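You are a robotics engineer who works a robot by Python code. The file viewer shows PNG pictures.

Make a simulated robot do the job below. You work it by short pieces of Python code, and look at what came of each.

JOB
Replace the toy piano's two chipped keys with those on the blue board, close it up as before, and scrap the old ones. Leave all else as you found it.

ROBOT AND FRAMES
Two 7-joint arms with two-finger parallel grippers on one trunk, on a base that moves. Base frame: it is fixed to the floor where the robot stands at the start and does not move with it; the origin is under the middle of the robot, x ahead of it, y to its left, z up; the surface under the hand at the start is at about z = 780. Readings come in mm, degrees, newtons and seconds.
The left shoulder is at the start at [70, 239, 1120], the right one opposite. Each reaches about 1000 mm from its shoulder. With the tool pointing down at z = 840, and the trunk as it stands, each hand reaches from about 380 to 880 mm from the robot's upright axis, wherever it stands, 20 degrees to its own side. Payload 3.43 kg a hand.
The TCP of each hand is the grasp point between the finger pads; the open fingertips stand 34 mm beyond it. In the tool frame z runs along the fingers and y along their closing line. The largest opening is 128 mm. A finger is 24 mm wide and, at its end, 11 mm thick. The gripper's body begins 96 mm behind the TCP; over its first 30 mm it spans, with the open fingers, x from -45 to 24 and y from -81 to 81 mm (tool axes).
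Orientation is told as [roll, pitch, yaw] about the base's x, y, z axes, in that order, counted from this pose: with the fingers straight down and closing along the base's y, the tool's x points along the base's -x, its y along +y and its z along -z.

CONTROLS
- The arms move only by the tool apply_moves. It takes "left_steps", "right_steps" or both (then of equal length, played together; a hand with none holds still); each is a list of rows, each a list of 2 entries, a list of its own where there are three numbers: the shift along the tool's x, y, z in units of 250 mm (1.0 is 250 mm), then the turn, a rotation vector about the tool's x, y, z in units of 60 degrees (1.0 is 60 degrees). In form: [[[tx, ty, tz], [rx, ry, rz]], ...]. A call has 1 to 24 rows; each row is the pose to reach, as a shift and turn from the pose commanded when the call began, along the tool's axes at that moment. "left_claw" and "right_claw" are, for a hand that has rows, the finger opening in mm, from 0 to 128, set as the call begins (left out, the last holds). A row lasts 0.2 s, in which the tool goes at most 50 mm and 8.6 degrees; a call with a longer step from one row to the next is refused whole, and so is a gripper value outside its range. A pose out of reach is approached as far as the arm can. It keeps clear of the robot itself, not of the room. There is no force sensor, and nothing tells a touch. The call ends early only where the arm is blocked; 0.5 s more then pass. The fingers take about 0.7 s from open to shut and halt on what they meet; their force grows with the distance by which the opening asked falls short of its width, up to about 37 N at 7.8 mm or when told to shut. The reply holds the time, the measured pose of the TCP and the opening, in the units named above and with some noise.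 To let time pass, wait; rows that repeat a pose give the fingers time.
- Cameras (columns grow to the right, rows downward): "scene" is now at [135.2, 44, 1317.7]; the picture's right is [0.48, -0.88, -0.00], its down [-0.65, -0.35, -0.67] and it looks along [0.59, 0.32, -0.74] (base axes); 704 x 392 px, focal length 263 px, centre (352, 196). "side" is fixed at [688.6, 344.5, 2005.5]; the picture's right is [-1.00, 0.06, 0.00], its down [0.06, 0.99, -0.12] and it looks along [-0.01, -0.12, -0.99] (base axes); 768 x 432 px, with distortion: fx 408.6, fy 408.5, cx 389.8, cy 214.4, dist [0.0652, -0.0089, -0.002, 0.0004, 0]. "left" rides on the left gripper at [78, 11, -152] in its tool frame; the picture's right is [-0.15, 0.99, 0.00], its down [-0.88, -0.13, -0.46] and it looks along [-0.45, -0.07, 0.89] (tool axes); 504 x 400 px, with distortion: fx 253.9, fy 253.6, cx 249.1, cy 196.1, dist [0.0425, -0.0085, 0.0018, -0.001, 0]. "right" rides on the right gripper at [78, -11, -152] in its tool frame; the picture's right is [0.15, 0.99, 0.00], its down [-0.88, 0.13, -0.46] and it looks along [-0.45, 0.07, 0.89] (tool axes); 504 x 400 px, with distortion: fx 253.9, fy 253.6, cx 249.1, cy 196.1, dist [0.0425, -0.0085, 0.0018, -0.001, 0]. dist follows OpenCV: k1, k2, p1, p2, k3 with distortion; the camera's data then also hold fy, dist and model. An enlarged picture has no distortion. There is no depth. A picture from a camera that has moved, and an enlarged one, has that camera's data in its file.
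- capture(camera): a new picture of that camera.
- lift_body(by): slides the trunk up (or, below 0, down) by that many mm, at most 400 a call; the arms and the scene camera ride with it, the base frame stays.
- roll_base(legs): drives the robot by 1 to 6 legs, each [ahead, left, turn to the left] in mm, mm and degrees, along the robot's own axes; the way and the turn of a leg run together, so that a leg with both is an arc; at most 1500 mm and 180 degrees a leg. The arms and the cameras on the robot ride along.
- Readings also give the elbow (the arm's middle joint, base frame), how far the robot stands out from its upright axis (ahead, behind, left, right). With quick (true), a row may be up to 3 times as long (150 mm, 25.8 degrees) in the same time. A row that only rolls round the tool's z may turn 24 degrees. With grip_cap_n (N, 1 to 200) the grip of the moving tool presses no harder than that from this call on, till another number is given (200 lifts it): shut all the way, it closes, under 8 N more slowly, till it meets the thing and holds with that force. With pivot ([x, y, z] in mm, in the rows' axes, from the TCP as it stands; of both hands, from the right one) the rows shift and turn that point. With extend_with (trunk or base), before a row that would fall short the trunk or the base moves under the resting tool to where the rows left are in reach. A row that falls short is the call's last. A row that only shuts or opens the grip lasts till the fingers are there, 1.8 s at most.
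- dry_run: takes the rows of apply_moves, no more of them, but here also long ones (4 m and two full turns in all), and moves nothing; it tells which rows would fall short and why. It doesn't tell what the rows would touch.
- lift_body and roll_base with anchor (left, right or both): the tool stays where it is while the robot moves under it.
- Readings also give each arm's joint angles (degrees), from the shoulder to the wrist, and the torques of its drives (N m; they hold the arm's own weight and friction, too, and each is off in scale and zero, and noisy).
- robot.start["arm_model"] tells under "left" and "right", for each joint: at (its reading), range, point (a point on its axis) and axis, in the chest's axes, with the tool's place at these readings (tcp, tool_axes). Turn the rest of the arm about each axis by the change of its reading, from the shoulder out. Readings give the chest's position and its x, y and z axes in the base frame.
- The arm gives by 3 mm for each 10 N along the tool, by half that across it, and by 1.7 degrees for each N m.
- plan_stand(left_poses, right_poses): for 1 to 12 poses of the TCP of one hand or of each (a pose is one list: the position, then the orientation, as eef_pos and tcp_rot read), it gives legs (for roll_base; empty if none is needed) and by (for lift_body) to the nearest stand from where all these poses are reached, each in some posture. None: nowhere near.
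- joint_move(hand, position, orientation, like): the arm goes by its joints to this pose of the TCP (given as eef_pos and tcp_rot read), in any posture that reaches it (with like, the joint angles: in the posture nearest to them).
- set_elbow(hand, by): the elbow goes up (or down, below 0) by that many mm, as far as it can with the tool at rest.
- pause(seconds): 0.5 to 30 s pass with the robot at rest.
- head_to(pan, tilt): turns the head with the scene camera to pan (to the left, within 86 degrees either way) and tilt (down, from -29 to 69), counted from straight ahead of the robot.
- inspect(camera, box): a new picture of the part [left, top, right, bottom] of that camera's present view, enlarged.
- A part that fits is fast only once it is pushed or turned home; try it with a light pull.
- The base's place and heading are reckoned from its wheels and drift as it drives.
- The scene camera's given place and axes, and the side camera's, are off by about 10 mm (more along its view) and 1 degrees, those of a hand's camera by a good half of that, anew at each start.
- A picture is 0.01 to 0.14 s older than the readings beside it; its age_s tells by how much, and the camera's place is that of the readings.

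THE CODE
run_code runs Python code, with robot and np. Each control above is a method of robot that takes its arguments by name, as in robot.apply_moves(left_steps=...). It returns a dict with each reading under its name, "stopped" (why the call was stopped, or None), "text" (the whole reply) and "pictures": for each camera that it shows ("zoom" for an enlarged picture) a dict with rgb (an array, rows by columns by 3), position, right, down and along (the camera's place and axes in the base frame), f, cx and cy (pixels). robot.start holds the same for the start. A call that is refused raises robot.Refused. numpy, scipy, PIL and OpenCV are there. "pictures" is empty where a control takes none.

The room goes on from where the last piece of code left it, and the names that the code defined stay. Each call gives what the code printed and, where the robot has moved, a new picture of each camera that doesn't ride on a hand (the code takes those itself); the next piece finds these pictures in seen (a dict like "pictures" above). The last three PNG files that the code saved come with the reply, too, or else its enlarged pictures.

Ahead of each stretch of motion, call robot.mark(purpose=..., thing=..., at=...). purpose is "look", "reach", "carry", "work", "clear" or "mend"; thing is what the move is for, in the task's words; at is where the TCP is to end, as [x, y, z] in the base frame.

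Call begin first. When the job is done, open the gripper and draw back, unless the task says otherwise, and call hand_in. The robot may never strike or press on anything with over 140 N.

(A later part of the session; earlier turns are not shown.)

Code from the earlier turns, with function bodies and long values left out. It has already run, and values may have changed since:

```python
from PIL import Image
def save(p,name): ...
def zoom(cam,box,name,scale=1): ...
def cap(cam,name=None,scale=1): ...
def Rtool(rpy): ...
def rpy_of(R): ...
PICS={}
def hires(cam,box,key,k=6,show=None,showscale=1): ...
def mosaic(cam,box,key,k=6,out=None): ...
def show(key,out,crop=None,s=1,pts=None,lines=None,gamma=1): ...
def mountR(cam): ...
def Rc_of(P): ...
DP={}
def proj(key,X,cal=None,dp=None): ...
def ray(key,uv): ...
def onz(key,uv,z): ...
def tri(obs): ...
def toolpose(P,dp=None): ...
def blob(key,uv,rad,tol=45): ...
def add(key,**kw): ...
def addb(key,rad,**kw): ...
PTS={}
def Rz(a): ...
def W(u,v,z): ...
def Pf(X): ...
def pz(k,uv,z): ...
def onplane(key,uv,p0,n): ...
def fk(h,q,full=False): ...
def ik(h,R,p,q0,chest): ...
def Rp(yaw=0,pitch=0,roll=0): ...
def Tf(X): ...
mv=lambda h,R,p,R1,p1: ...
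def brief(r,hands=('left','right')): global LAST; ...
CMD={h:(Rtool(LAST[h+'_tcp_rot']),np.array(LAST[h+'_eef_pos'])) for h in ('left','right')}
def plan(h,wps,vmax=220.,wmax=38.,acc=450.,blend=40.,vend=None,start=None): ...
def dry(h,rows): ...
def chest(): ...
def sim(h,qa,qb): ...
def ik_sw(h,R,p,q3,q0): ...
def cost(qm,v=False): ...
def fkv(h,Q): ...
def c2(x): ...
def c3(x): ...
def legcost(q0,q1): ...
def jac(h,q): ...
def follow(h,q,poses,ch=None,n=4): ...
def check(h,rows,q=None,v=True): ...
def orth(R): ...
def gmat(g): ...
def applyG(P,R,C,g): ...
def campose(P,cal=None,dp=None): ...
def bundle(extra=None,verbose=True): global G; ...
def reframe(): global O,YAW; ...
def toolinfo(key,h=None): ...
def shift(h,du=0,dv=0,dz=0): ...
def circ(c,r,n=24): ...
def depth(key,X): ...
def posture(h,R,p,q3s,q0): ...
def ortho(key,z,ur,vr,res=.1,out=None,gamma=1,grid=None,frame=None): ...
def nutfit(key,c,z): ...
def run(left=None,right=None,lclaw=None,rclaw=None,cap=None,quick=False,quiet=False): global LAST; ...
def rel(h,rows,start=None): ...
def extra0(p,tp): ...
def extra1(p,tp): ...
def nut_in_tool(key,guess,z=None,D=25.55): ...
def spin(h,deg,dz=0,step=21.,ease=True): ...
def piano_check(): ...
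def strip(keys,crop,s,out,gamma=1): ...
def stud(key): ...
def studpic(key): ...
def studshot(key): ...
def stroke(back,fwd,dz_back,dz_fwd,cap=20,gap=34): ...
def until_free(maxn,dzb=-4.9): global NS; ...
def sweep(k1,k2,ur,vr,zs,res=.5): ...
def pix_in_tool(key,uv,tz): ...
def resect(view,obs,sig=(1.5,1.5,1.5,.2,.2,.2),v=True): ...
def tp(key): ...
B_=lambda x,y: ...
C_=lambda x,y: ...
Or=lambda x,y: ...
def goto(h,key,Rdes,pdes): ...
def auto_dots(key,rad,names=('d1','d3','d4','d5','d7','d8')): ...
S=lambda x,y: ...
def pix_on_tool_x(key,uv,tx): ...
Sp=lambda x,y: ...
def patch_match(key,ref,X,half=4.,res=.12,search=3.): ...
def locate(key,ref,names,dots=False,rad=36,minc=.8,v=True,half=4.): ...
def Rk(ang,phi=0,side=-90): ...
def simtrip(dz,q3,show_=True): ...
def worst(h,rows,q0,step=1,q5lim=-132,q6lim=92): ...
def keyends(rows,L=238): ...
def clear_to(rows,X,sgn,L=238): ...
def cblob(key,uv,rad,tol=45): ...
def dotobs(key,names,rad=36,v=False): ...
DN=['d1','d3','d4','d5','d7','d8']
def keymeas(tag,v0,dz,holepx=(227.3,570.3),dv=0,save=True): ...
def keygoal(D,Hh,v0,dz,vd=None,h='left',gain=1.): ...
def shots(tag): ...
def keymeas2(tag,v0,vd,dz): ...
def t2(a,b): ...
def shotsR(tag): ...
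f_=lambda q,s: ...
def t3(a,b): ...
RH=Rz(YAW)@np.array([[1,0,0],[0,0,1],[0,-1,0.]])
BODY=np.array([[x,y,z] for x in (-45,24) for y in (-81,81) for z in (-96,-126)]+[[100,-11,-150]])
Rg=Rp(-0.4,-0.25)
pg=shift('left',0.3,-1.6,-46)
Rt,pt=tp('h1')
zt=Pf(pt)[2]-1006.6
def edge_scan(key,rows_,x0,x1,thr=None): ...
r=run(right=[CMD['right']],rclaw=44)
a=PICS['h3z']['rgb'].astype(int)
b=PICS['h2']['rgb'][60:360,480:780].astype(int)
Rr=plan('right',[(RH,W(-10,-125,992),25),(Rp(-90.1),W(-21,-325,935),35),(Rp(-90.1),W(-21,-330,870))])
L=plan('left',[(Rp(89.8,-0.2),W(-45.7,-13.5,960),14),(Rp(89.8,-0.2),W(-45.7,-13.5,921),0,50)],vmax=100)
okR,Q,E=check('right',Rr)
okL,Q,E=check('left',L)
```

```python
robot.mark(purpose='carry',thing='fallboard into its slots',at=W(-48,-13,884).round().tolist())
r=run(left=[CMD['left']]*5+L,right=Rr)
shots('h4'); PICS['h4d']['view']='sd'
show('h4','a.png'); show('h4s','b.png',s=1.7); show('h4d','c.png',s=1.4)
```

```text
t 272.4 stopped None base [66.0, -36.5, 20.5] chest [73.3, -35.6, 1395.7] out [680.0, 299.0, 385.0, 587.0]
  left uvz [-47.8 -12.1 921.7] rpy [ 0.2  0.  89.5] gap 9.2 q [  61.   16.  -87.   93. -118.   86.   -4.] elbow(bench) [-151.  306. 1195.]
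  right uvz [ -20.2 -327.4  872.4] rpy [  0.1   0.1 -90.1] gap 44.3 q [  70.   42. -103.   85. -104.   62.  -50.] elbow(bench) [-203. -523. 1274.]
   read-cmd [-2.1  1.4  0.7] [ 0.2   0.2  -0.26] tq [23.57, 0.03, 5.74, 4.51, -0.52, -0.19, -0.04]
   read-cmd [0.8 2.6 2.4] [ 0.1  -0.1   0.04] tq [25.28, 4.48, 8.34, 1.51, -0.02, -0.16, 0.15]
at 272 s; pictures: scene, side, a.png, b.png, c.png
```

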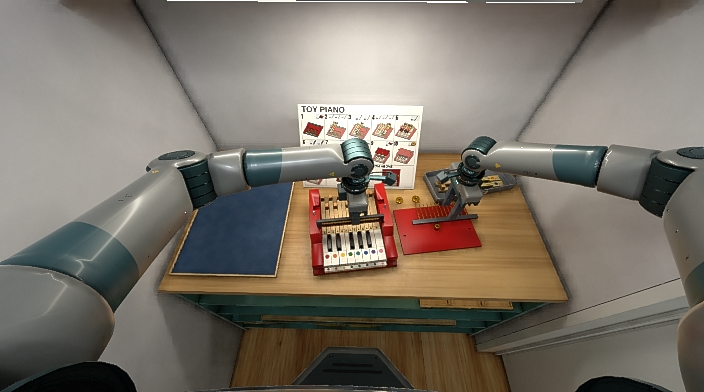

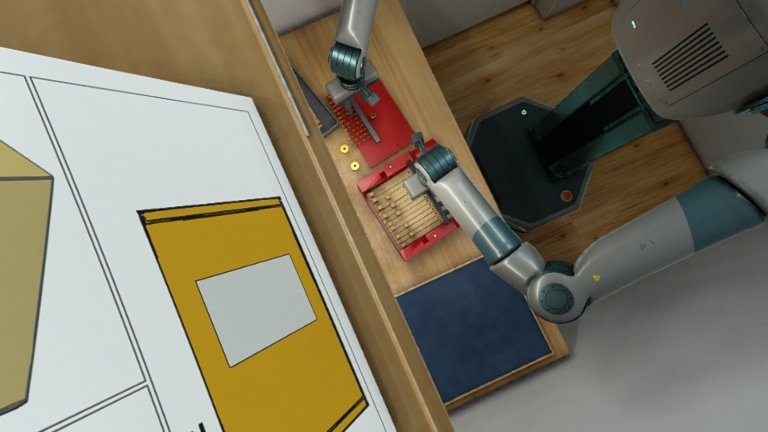

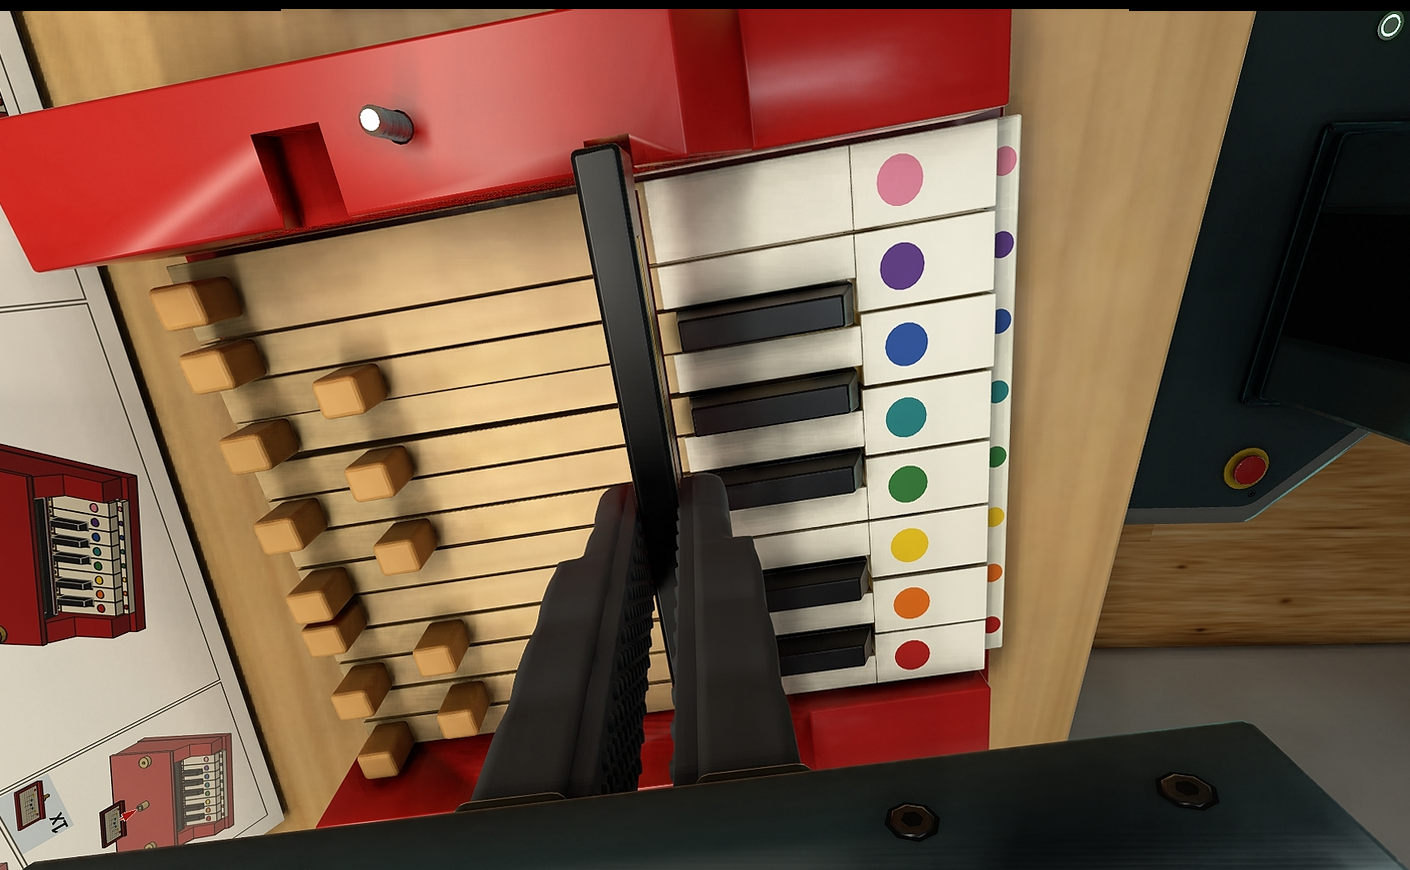

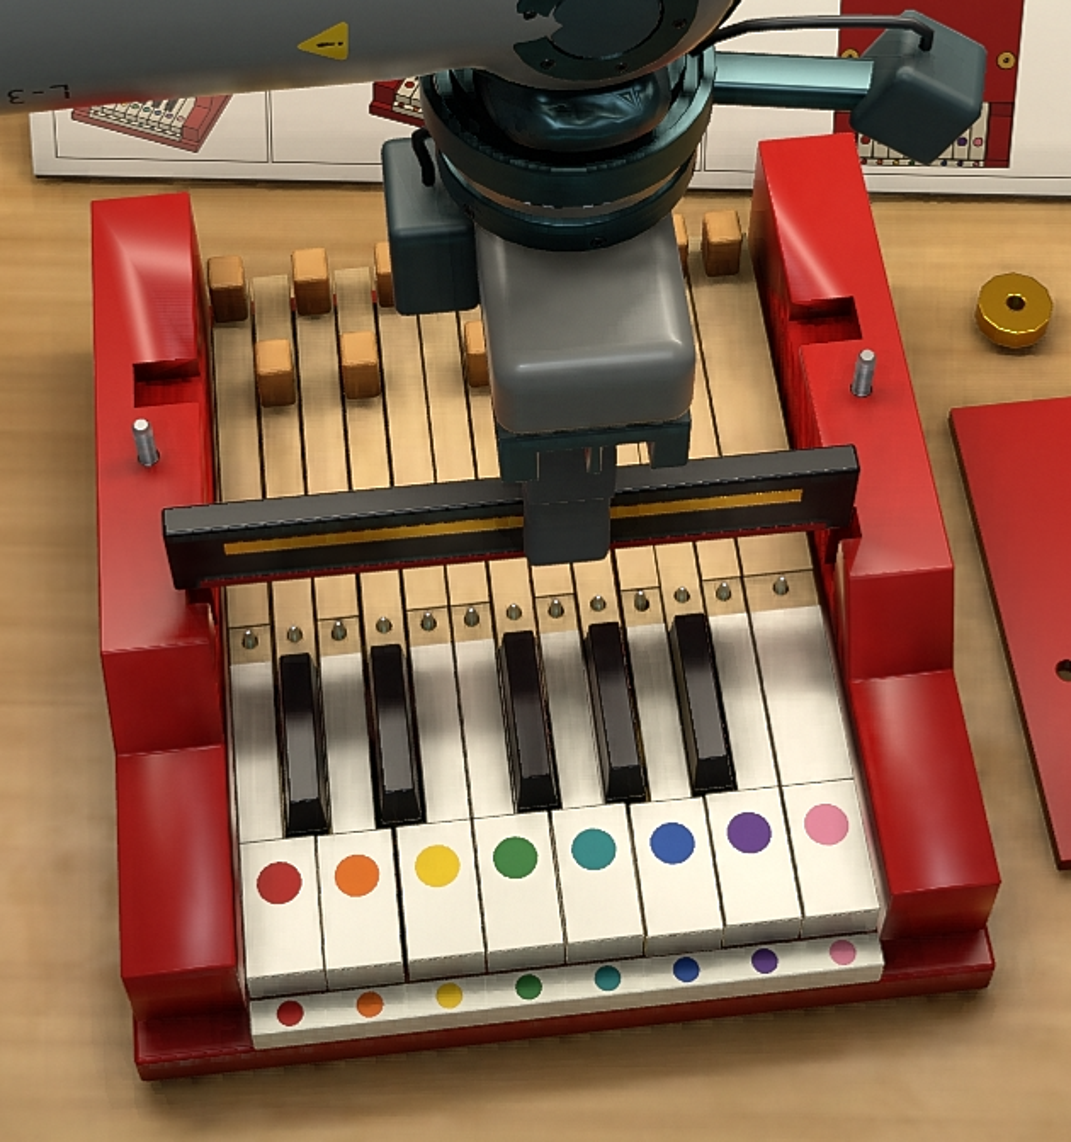

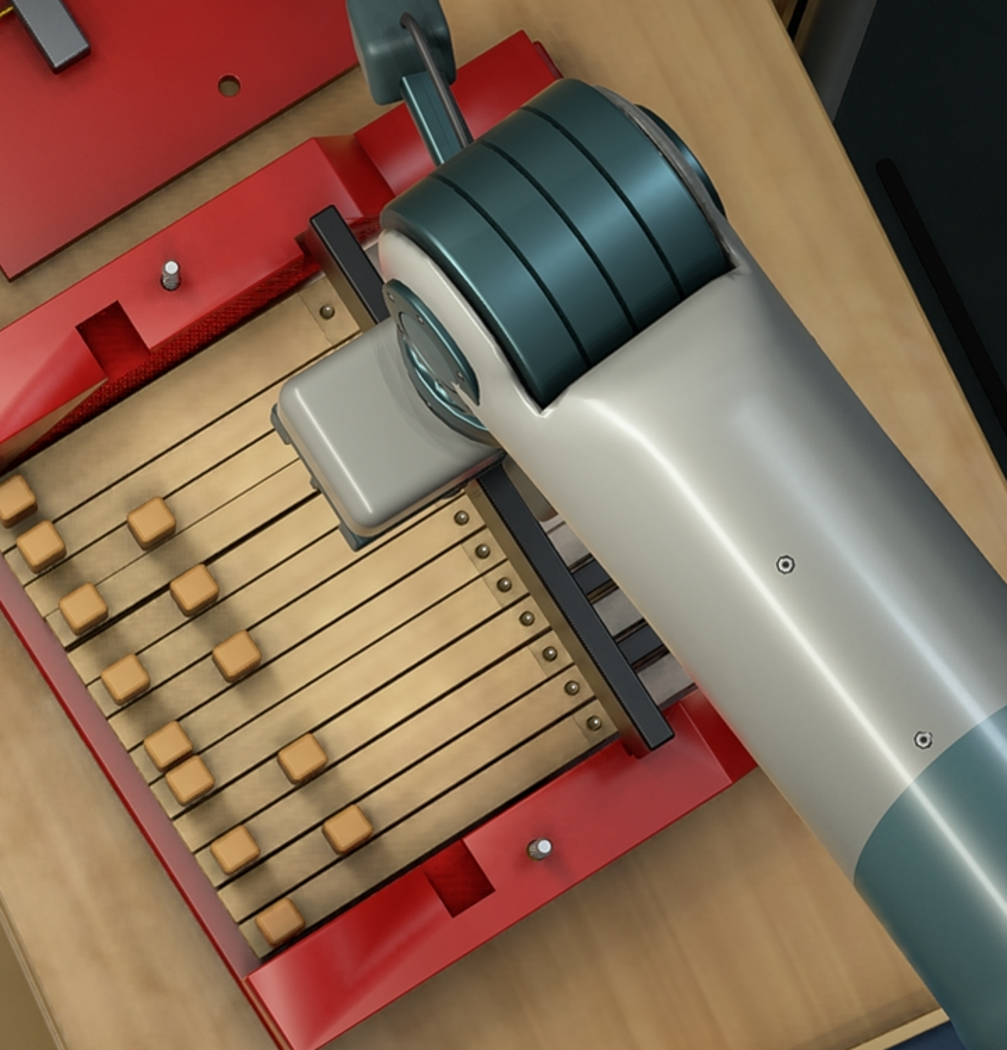

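```python
def fixscene(ks,ref='o4s'):
    DP[ks]=np.zeros(6); os_=dotobs(ks,DN)
    for n in ('studL','studR','ckLo','ckR'):
        q,c=patch_match(ks,ref,PTS[n],half=5.)
        if c>.88: os_.append((ks,PTS[n],q))
    resect(ks,os_,v=False); print('scene',len(os_),np.abs([o[2]-proj(ks,o[1]) for o in os_]).max().round(2))
def fixside(kd):
    PICS[kd]['view']='sdx'; 
DP['sdx']=np.zeros(6); PICS['sd12']['view']='sdx'; resect('sdx',dotobs('sd12',DN),sig=(.01,.01,.01,.2,.2,.01))
def fixhand(kh,stud):
    DP[kh]=np.zeros(6); oh=dotobs(kh,DN,rad=45)
    for n in stud:
        c,A,B,e=cblob(kh,proj(kh,PTS[n]),22,tol=90)
        if e<.12: oh.append((kh,PTS[n],c))
    resect(kh,oh); return tp(kh)
fixscene('h4s'); fixside('h4d'); Rt,pt=fixhand('h4',['studR'])
print('right end',Pf(onz('h4',(595,147),Pf(pt)[2]-14.6)).round(2),'corners',Pf(onz('h4',(571.5,151),Pf(pt)[2]-14.6)).round(2),Pf(onz('h4',(618.5,144),Pf(pt)[2]-14.6)).round(2),'mid',Pf(onz('h4',(654,480),Pf(pt)[2]-14.6)).round(2))
print('slot R',Pf(onz('h4',(584,141),869.3)).round(2),Pf(onz('h4',(628,134),869.3)).round(2))
def t4(a,b,s='h4'): return Pf(tri([(s+'s',f_(a,1.7)),(s+'d',f_(b,1.4))]))
print(t4((163,509),(651,750)).round(1),t4((165,535),(673,738)).round(1),t4((855,446),(310,217)).round(1),t4((859,470),(332,205)).round(1))
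zt=Pf(pt)[2]-14.6
a=np.hstack([ortho('h4d',zt,(-62,-34),(88,116),res=.05,grid=2,gamma=.7),ortho('h4d',zt,(-62,-34),(-116,-88),res=.05,grid=2,gamma=.7)])
b=np.hstack([ortho('sd12',869.3,(-62,-34),(88,116),res=.05,grid=2,gamma=.7),ortho('sd12',869.3,(-62,-34),(-116,-88),res=.05,grid=2,gamma=.7)])
Image.fromarray(np.vstack([a,b])).save('a.png')
```

```text
resect sdx [-0.    0.    0.   -0.01 -0.01  0.  ] res [[-0.1, -0.2], [-0.0, 0.0], [-0.0, 0.0], [0.0, 0.0], [0.1, 0.1], [0.1, 0.1]]
scene 10 0.25
resect h4 [-0.82 -0.17  0.27 -0.03 -0.05 -0.05] res [[0.3, -0.0], [0.0, 0.1], [-0.0, -0.1], [-0.1, 0.0], [-0.2, 0.1], [-0.1, 0.0], [0.0, -0.1]]
tool [-47.67 -10.76 922.46] [-0.05 -0.05 89.71] cmd [-45.7 -13.5 921. ]
right end [-48.49 -98.58 907.86] corners [-43.79 -98.63 907.86] [-53.14 -98.36 907.86] mid [-47.98 -29.47 907.86]
slot R [ -42.52 -102.83  869.3 ] [ -53.19 -102.62  869.3 ]
[-42.7 104.5 909.1] [-50.8 104.7 908. ] [-44.1 -98.8 908.7] [-52.3 -98.4 908.6]
at 272 s; pictures: a.png
```

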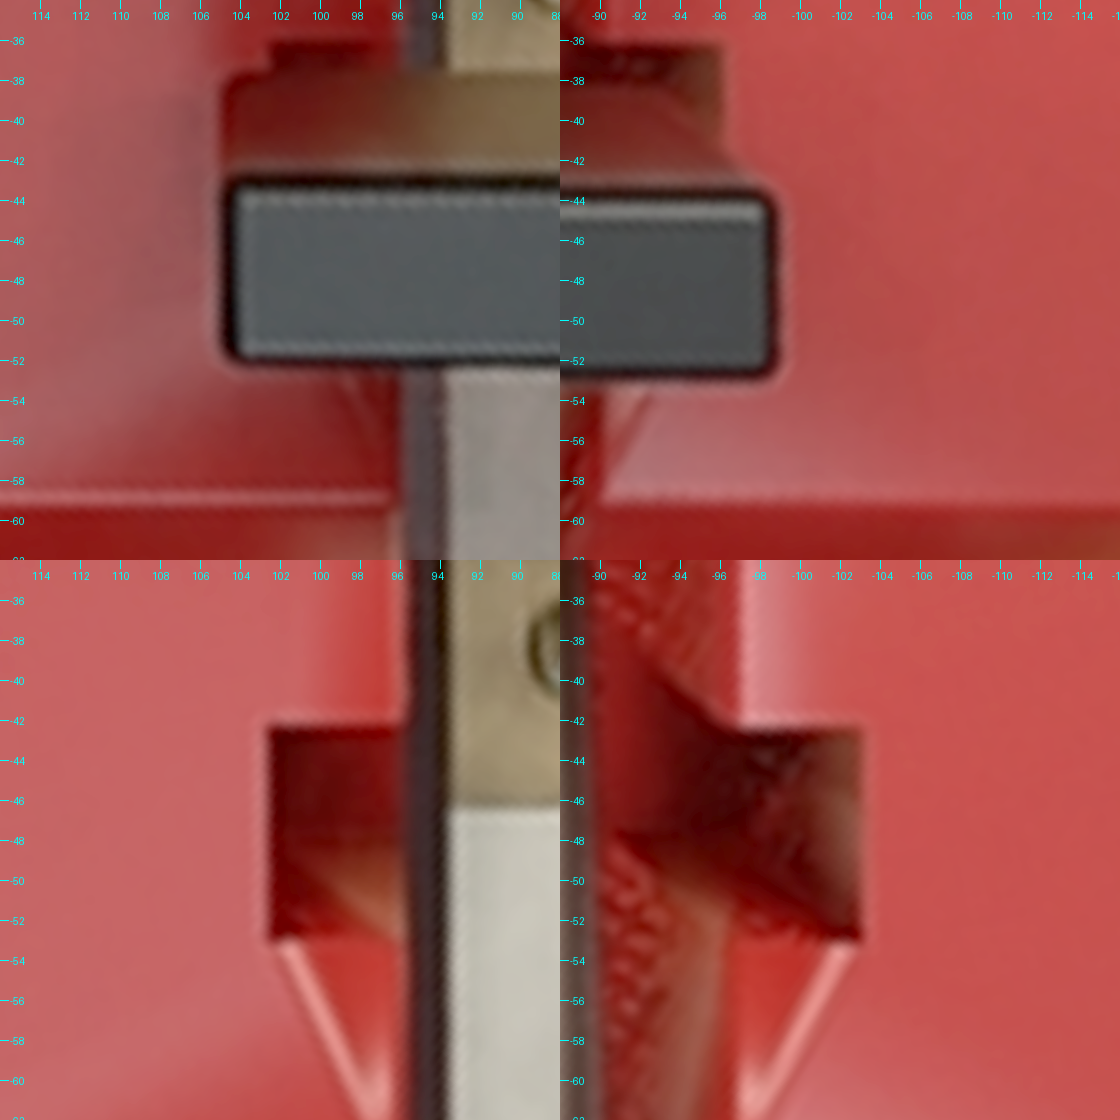

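```python
Rg=Rz(0.22)@CMD['left'][0]; pg=shift('left',0.1,-3.1,-5)
r=run(left=[(Rg,pg+[0,0,4]),(Rg,pg+[0,0,2]),(Rg,pg)])
def fallmeas(tag):
    shots(tag); fixside(tag+'d'); Rt,pt=fixhand(tag,['studR']); zt=Pf(pt)[2]-14.3
    print('right end',Pf(onz(tag,(595,147),zt)).round(2),'mid',Pf(onz(tag,(654,480),zt)).round(2))
    a=np.hstack([ortho(tag+'d',zt,(-58,-38),(88,116),res=.05,grid=2,gamma=.7),ortho(tag+'d',zt,(-58,-38),(-116,-88),res=.05,grid=2,gamma=.7)])
    b=np.hstack([ortho('sd12',869.3,(-58,-38),(88,116),res=.05,grid=2,gamma=.7),ortho('sd12',869.3,(-58,-38),(-116,-88),res=.05,grid=2,gamma=.7)])
    Image.fromarray(np.vstack([a,b])).save('a.png'); show(tag,'b.png',crop=(480,60,760,260),s=3)
fallmeas('h5')
```

```text
t 273.4 stopped None base [66.0, -36.5, 20.5] chest [73.3, -35.7, 1395.7] out [680.0, 299.0, 381.0, 587.0]
  left uvz [-48.2 -16.5 914.1] rpy [ 0.1  0.2 89.7] gap 9.2 q [  61.   15.  -87.   92. -118.   86.   -5.] elbow(bench) [-149.  299. 1194.]
   read-cmd [-2.6  0.1 -1.9] [ 0.    0.1  -0.28] tq [23.5, -1.59, 6.03, 4.36, -0.33, -0.24, 0.14]
resect h5 [-0.26  0.79  0.53 -0.11 -0.04  0.03] res [[0.2, -0.1], [0.0, 0.2], [-0.0, -0.1], [-0.1, 0.1], [-0.1, 0.2], [-0.0, 0.0], [0.0, -0.1]]
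tool [-47.1  -14.65 916.59] [ 0.05 -0.15 89.74] cmd [-45.6 -16.6 916. ]
right end [ -47.95 -102.4   902.29] mid [-47.47 -33.44 902.29]
at 273 s; pictures: scene, side, a.png, b.png
```

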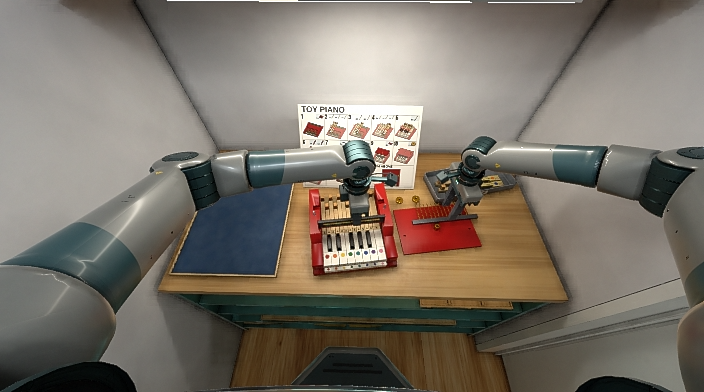

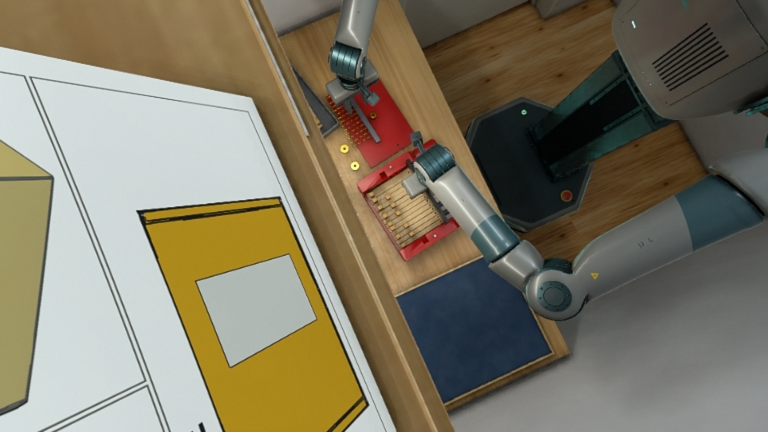

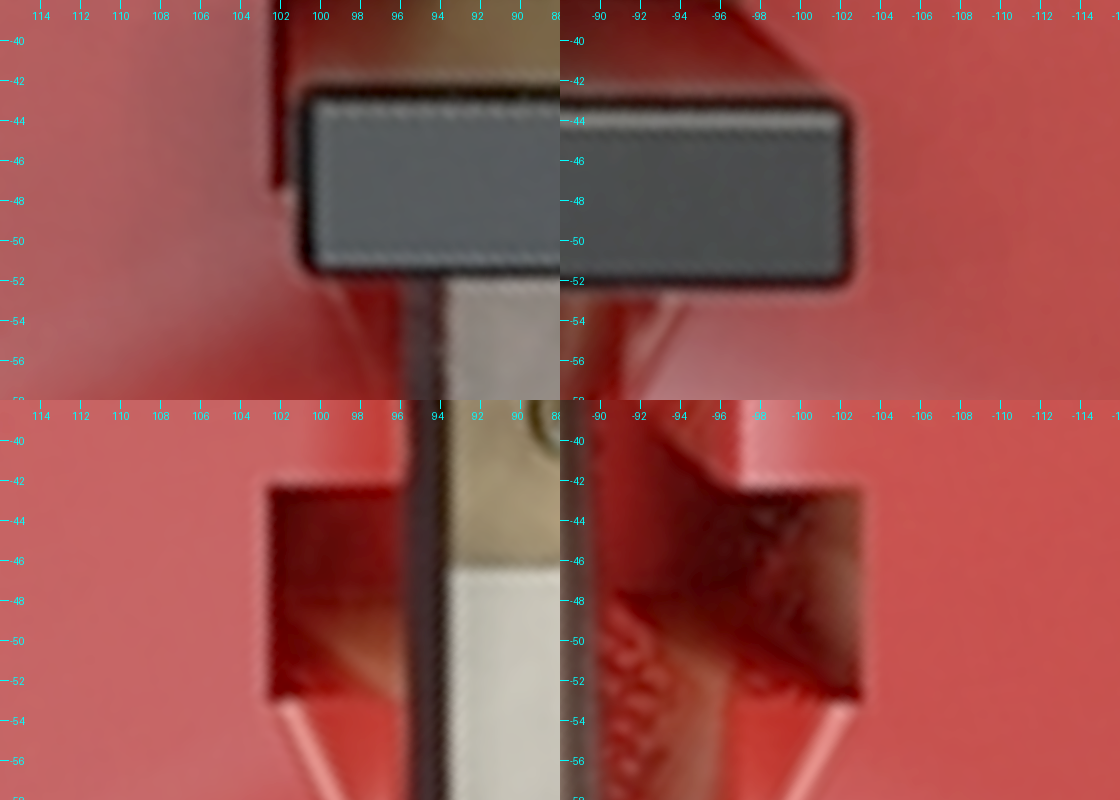

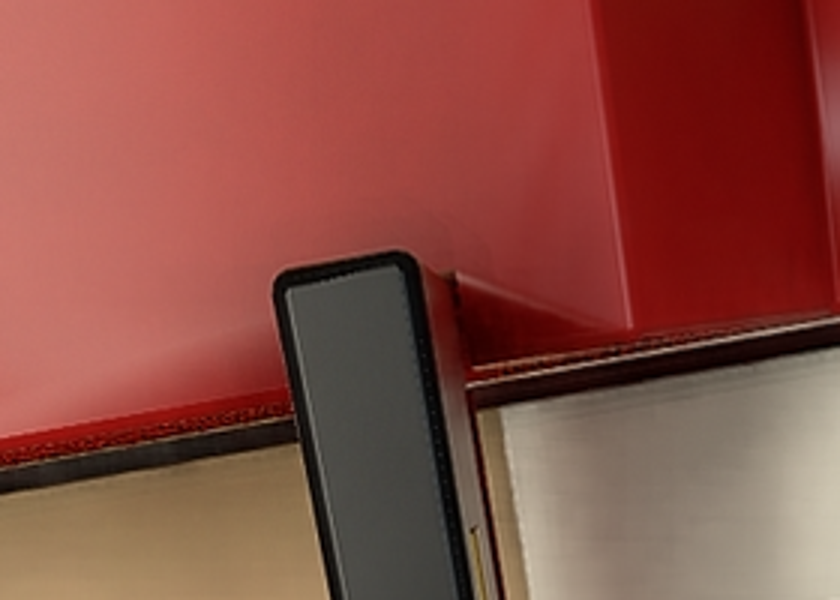

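```python
Rg=Rz(0.15)@CMD['left'][0]; pg=shift('left',-0.35,0.5,-8)
r=run(left=[(Rg,pg+[0,0,7.7]),(Rg,pg+[0,0,6.5]),(Rg,pg+[0,0,4.5]),(Rg,pg+[0,0,2.5]),(Rg,pg)])
fallmeas('h6'); show('h6s','c.png',crop=(60,220,560,420),s=2.5)
```

```text
t 274.8 stopped None base [66.0, -36.5, 20.5] chest [73.4, -35.5, 1395.7] out [680.0, 299.0, 379.0, 587.0]
  left uvz [-47.7 -15.7 908.3] rpy [ 0.1  0.  89.9] gap 9.2 q [  60.   15.  -88.   92. -119.   86.   -5.] elbow(bench) [-153.  298. 1190.]
   read-cmd [-1.8  0.4  0.3] [ 0.2   0.1  -0.23] tq [23.31, -0.42, 6.31, 2.77, -0.06, -0.46, 0.09]
resect h6 [-0.54  0.39 -0.46 -0.05  0.   -0.06] res [[0.3, -0.1], [0.1, 0.2], [0.0, -0.1], [-0.0, 0.0], [-0.2, 0.1], [-0.1, 0.0], [-0.1, -0.1]]
tool [-47.7  -15.06 908.89] [ 0.05 -0.23 90.11] cmd [-45.95 -16.1  908.  ]
right end [ -48.   -102.8   894.59] mid [-47.95 -33.85 894.59]
at 275 s; pictures: scene, side, a.png, b.png, c.png
```

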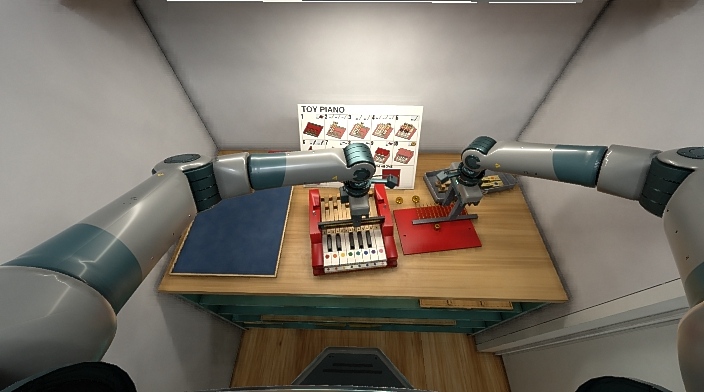

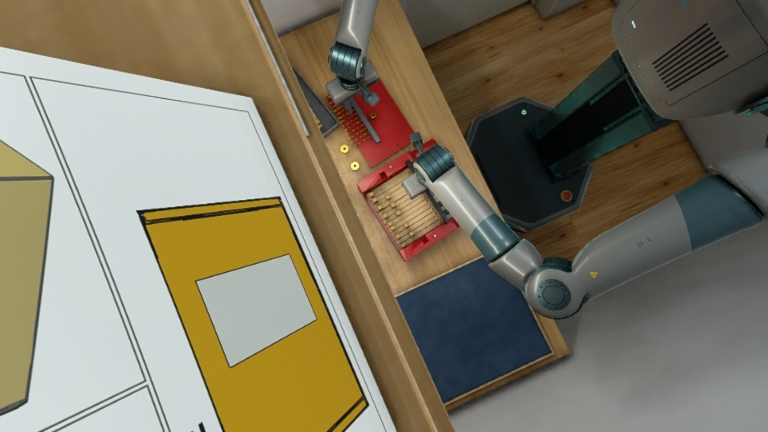

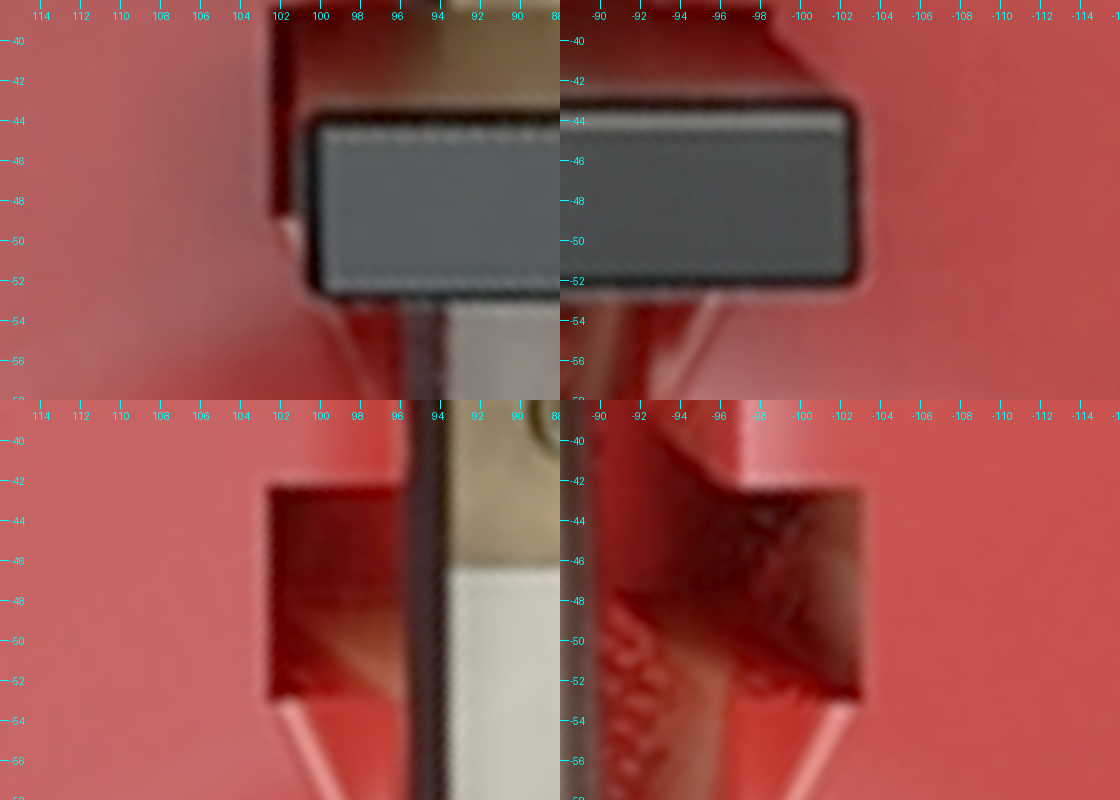

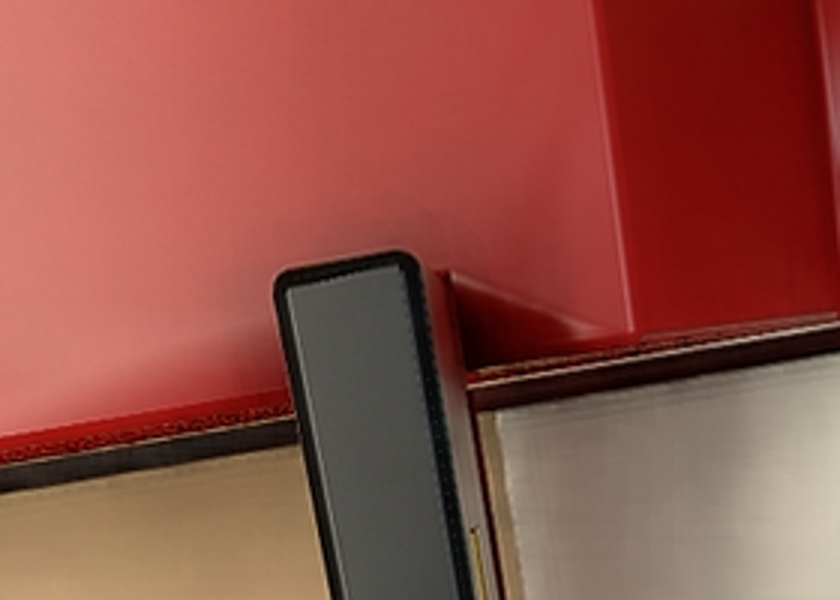

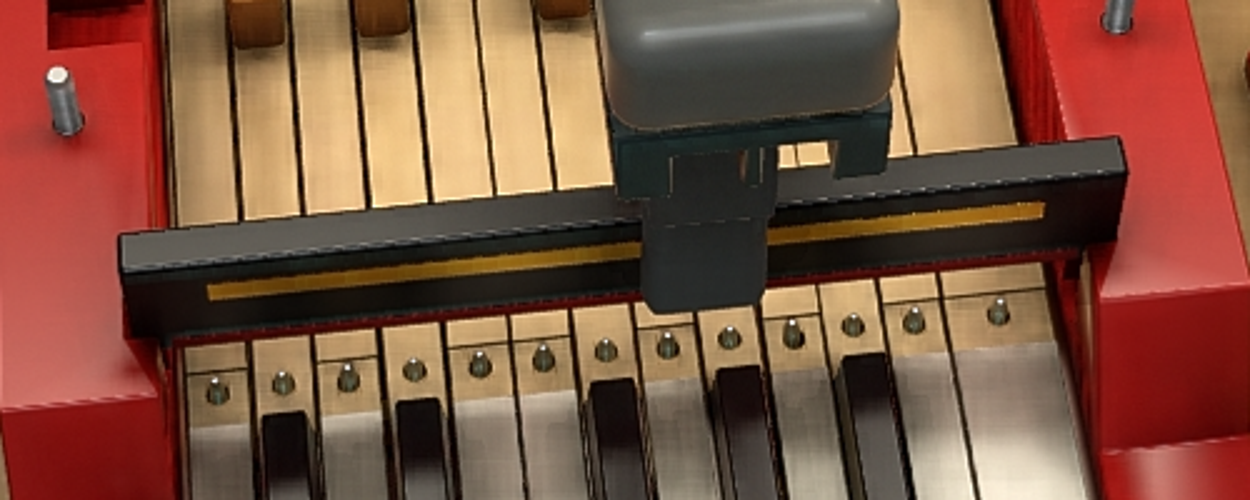

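```python
pg=shift('left',0.25,0.7,-26.2)
r=run(left=plan('left',[(Rz(-0.05)@CMD['left'][0],pg+[0,0,20],2),(Rz(-0.05)@CMD['left'][0],pg)],vmax=22))
fallmeas('h7'); show('h7s','c.png',crop=(60,220,560,420),s=2.5)
```

```text
t 276.6 stopped None base [66.0, -36.5, 20.5] chest [73.3, -35.7, 1395.7] out [680.0, 299.0, 377.0, 587.0]
  left uvz [-47.  -15.4 881.1] rpy [ 0.1  0.  90. ] gap 9.2 q [  59.   14.  -89.   89. -120.   83.   -6.] elbow(bench) [-154.  298. 1179.]
   read-cmd [-1.3  0.  -0.7] [ 0.2   0.1  -0.08] tq [23.5, -0.96, 4.78, 4.57, -0.35, -0.26, 0.07]
resect h7 [-0.21  0.43  1.41 -0.1  -0.05  0.02] res [[0.2, -0.2], [-0.0, 0.2], [0.0, -0.0], [-0.0, 0.1], [-0.2, 0.2], [-0.1, 0.0], [0.1, -0.1]]
tool [-46.83 -13.58 882.73] [ 0.02 -0.14 90.17] cmd [-45.7 -15.4 881.8]
right end [ -47.02 -101.35  868.43] mid [-47.05 -32.38 868.43]
at 277 s; pictures: scene, side, a.png, b.png, c.png
```

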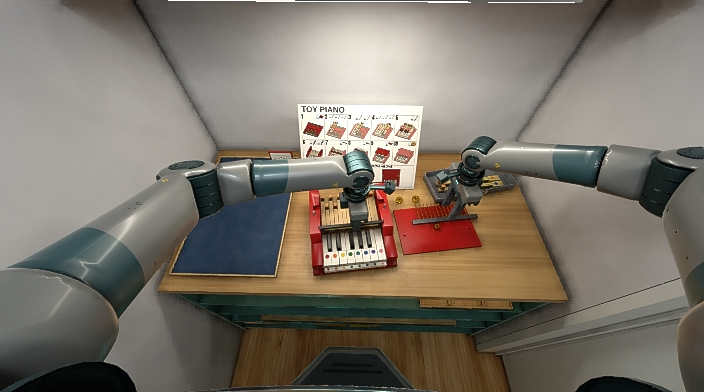

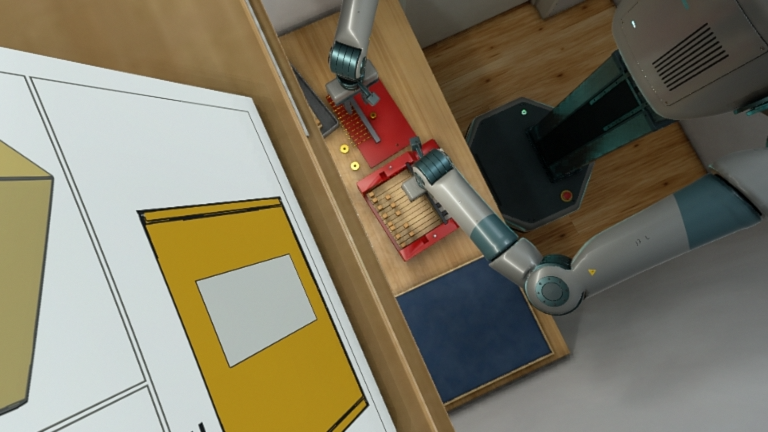

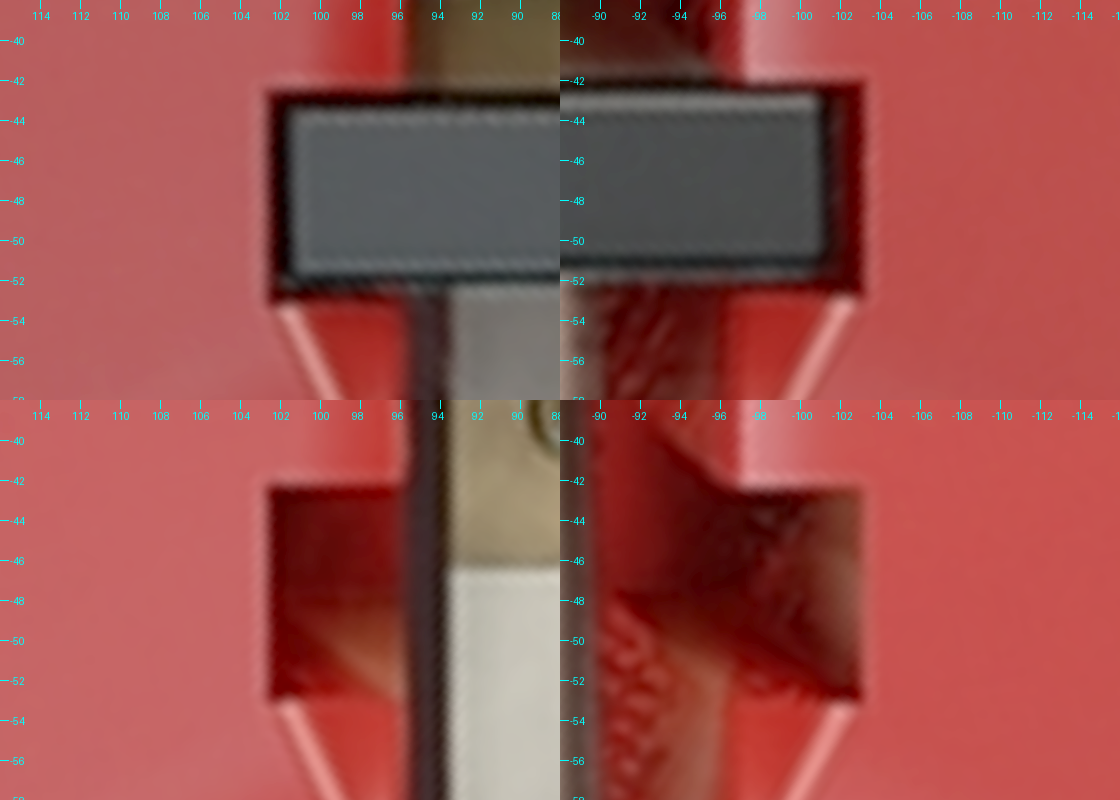

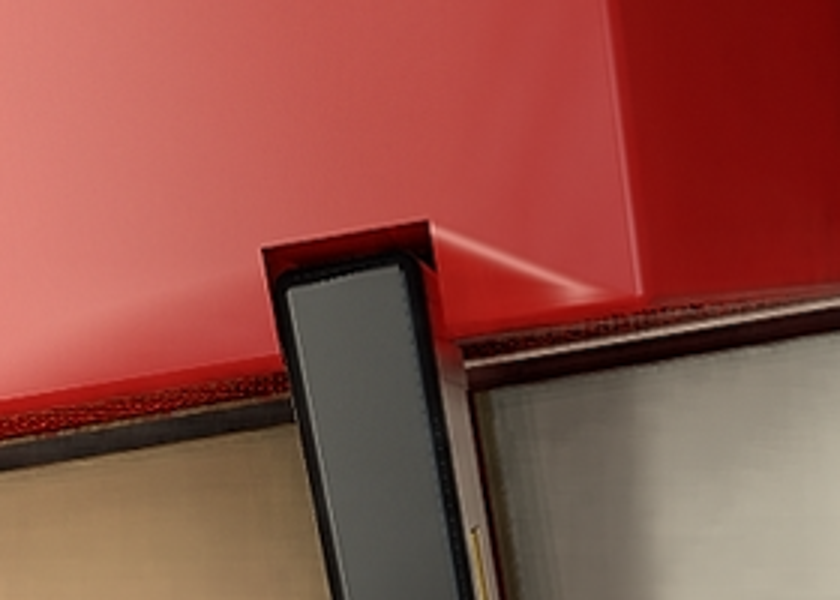

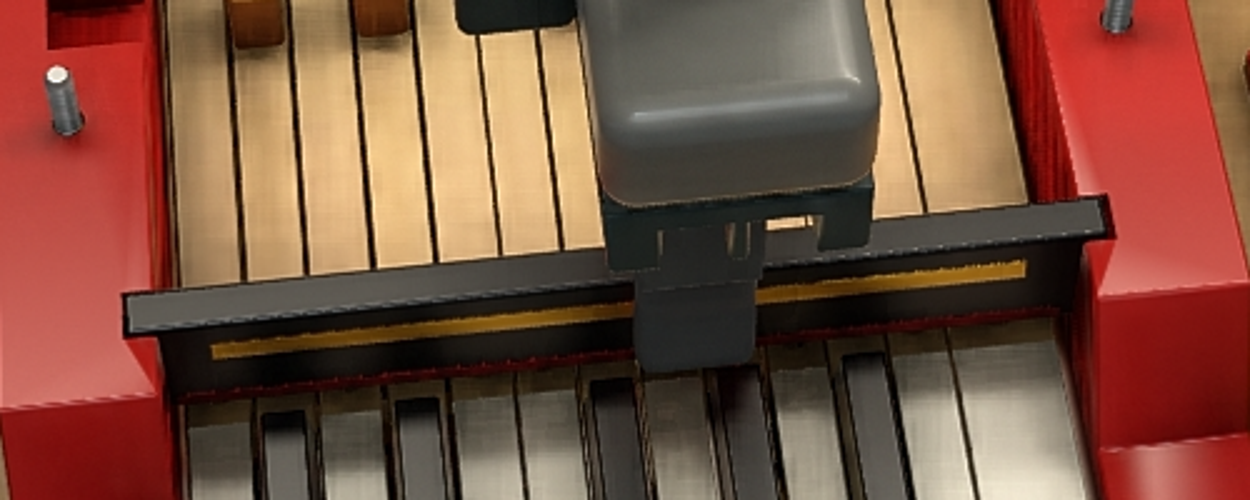

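```python
robot.mark(purpose='clear',thing='fallboard',at=W(240,246,947).round().tolist())
r=run(left=[CMD['left']],lclaw=22)
mosaic('right',[20,0,490,290],'c0',k=3); Rt,pt=tp('c0')
L=plan('left',[(CMD['left'][0],shift('left',0,0,60),22,150),(Rp(40,8),W(100,160,970),70),(Rp(-8,30),W(240,246,947))])
Rg,pg=goto('right','c0',Rp(-90.1),W(-22.5,-328.7,835.0)); print(Pf(pg))
Rr=plan('right',[(Rg,pg)],vmax=50)
okL,Q,E=check('left',L); dry('left',L); worst('left',L,LAST['left_joint angles'],step=3); assert okL
robot.mark(purpose='reach',thing='comb (chime bar) parked on the lid',at=W(-22.5,-328.7,831).round().tolist())
r=run(left=L,right=[CMD['right']]*(len(L)-len(Rr))+Rr,rclaw=22)
mosaic('right',[20,0,490,290],'c1',k=3,out='a.png'); Rt,pt=tp('c1'); show('comb2','b.png')
```

```text
t 277.2 stopped None base [66.0, -36.5, 20.5] chest [73.3, -35.7, 1395.7] out [680.0, 299.0, 377.0, 587.0]
  left uvz [-46.7 -15.3 880.9] rpy [ 0.2  0.  90. ] gap 21.6 q [  59.   14.  -89.   89. -120.   83.   -6.] elbow(bench) [-154.  298. 1179.]
   read-cmd [-1.   0.1 -0.9] [ 0.2   0.2  -0.08] tq [23.77, -0.86, 6.59, 4.08, -0.28, 0.02, 0.14]
tool [ -21.02 -326.87  873.53] [  0.09  -0.01 -90.03] cmd [ -21. -330.  870.]
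[ -22.48371827 -331.82594727  831.47400779]
left 17 rows; end q [  73.   36.  -99.   73. -124.   46. -126.] margins [96. 37. 48. 51. 40. 28. 46.] elbow b 294.0 448.0 zmin 1181.0 end elbow [-173.  448. 1285.]
left 17 every row is in reach
[-46. -15. 891.] eq [ -80. -125.   89.  291.    0.  -10.] max b 295.0
[-17.  19. 947.] eq [ -85. -116.   88.  326.    0.  -18.] max b 327.0
[ 48.  97. 960.] eq [ -80. -119.   90.  372.    0.  -51.] max b 375.0
[112. 163. 965.] eq [ -70. -128.   91.  398.    0.  -85.] max b 409.0
[173. 205. 958.] eq [ -75. -131.   76.  427.    0. -107.] max b 433.0
[233. 241. 948.] eq [ -80. -131.   57.  448.    0. -131.] max b 450.0
t 281.7 stopped None base [66.0, -36.5, 20.5] chest [74.3, -35.0, 1396.2] out [821.0, 299.0, 550.0, 574.0]
  left uvz [240.  243.8 945.9] rpy [ -0.1 -30.   -8. ] gap 21.6 q [  73.   37. -100.   75. -125.   47. -125.] elbow(bench) [-176.  453. 1287.]
  right uvz [ -20.8 -329.2  832.4] rpy [  0.    0.2 -90.1] gap 22.4 q [  66.   40. -103.   80. -105.   59.  -52.] elbow(bench) [-202. -513. 1250.]
   read-cmd [-0.  -2.2 -1.1] [-0.09  0.01 -0.01] tq [26.15, 2.52, 5.38, 1.24, -0.7, -0.22, 0.13]
   read-cmd [1.7 2.7 0.9] [ 0.19 -0.09  0.11] tq [25.11, 4.83, 8.34, 1.09, 0.08, -0.08, 0.08]
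tool [ -22.2  -327.41  834.64] [  0.05   0.05 -90.05] cmd [ -22.48 -331.83  831.47]
at 282 s; pictures: scene, side, a.png, b.png
```

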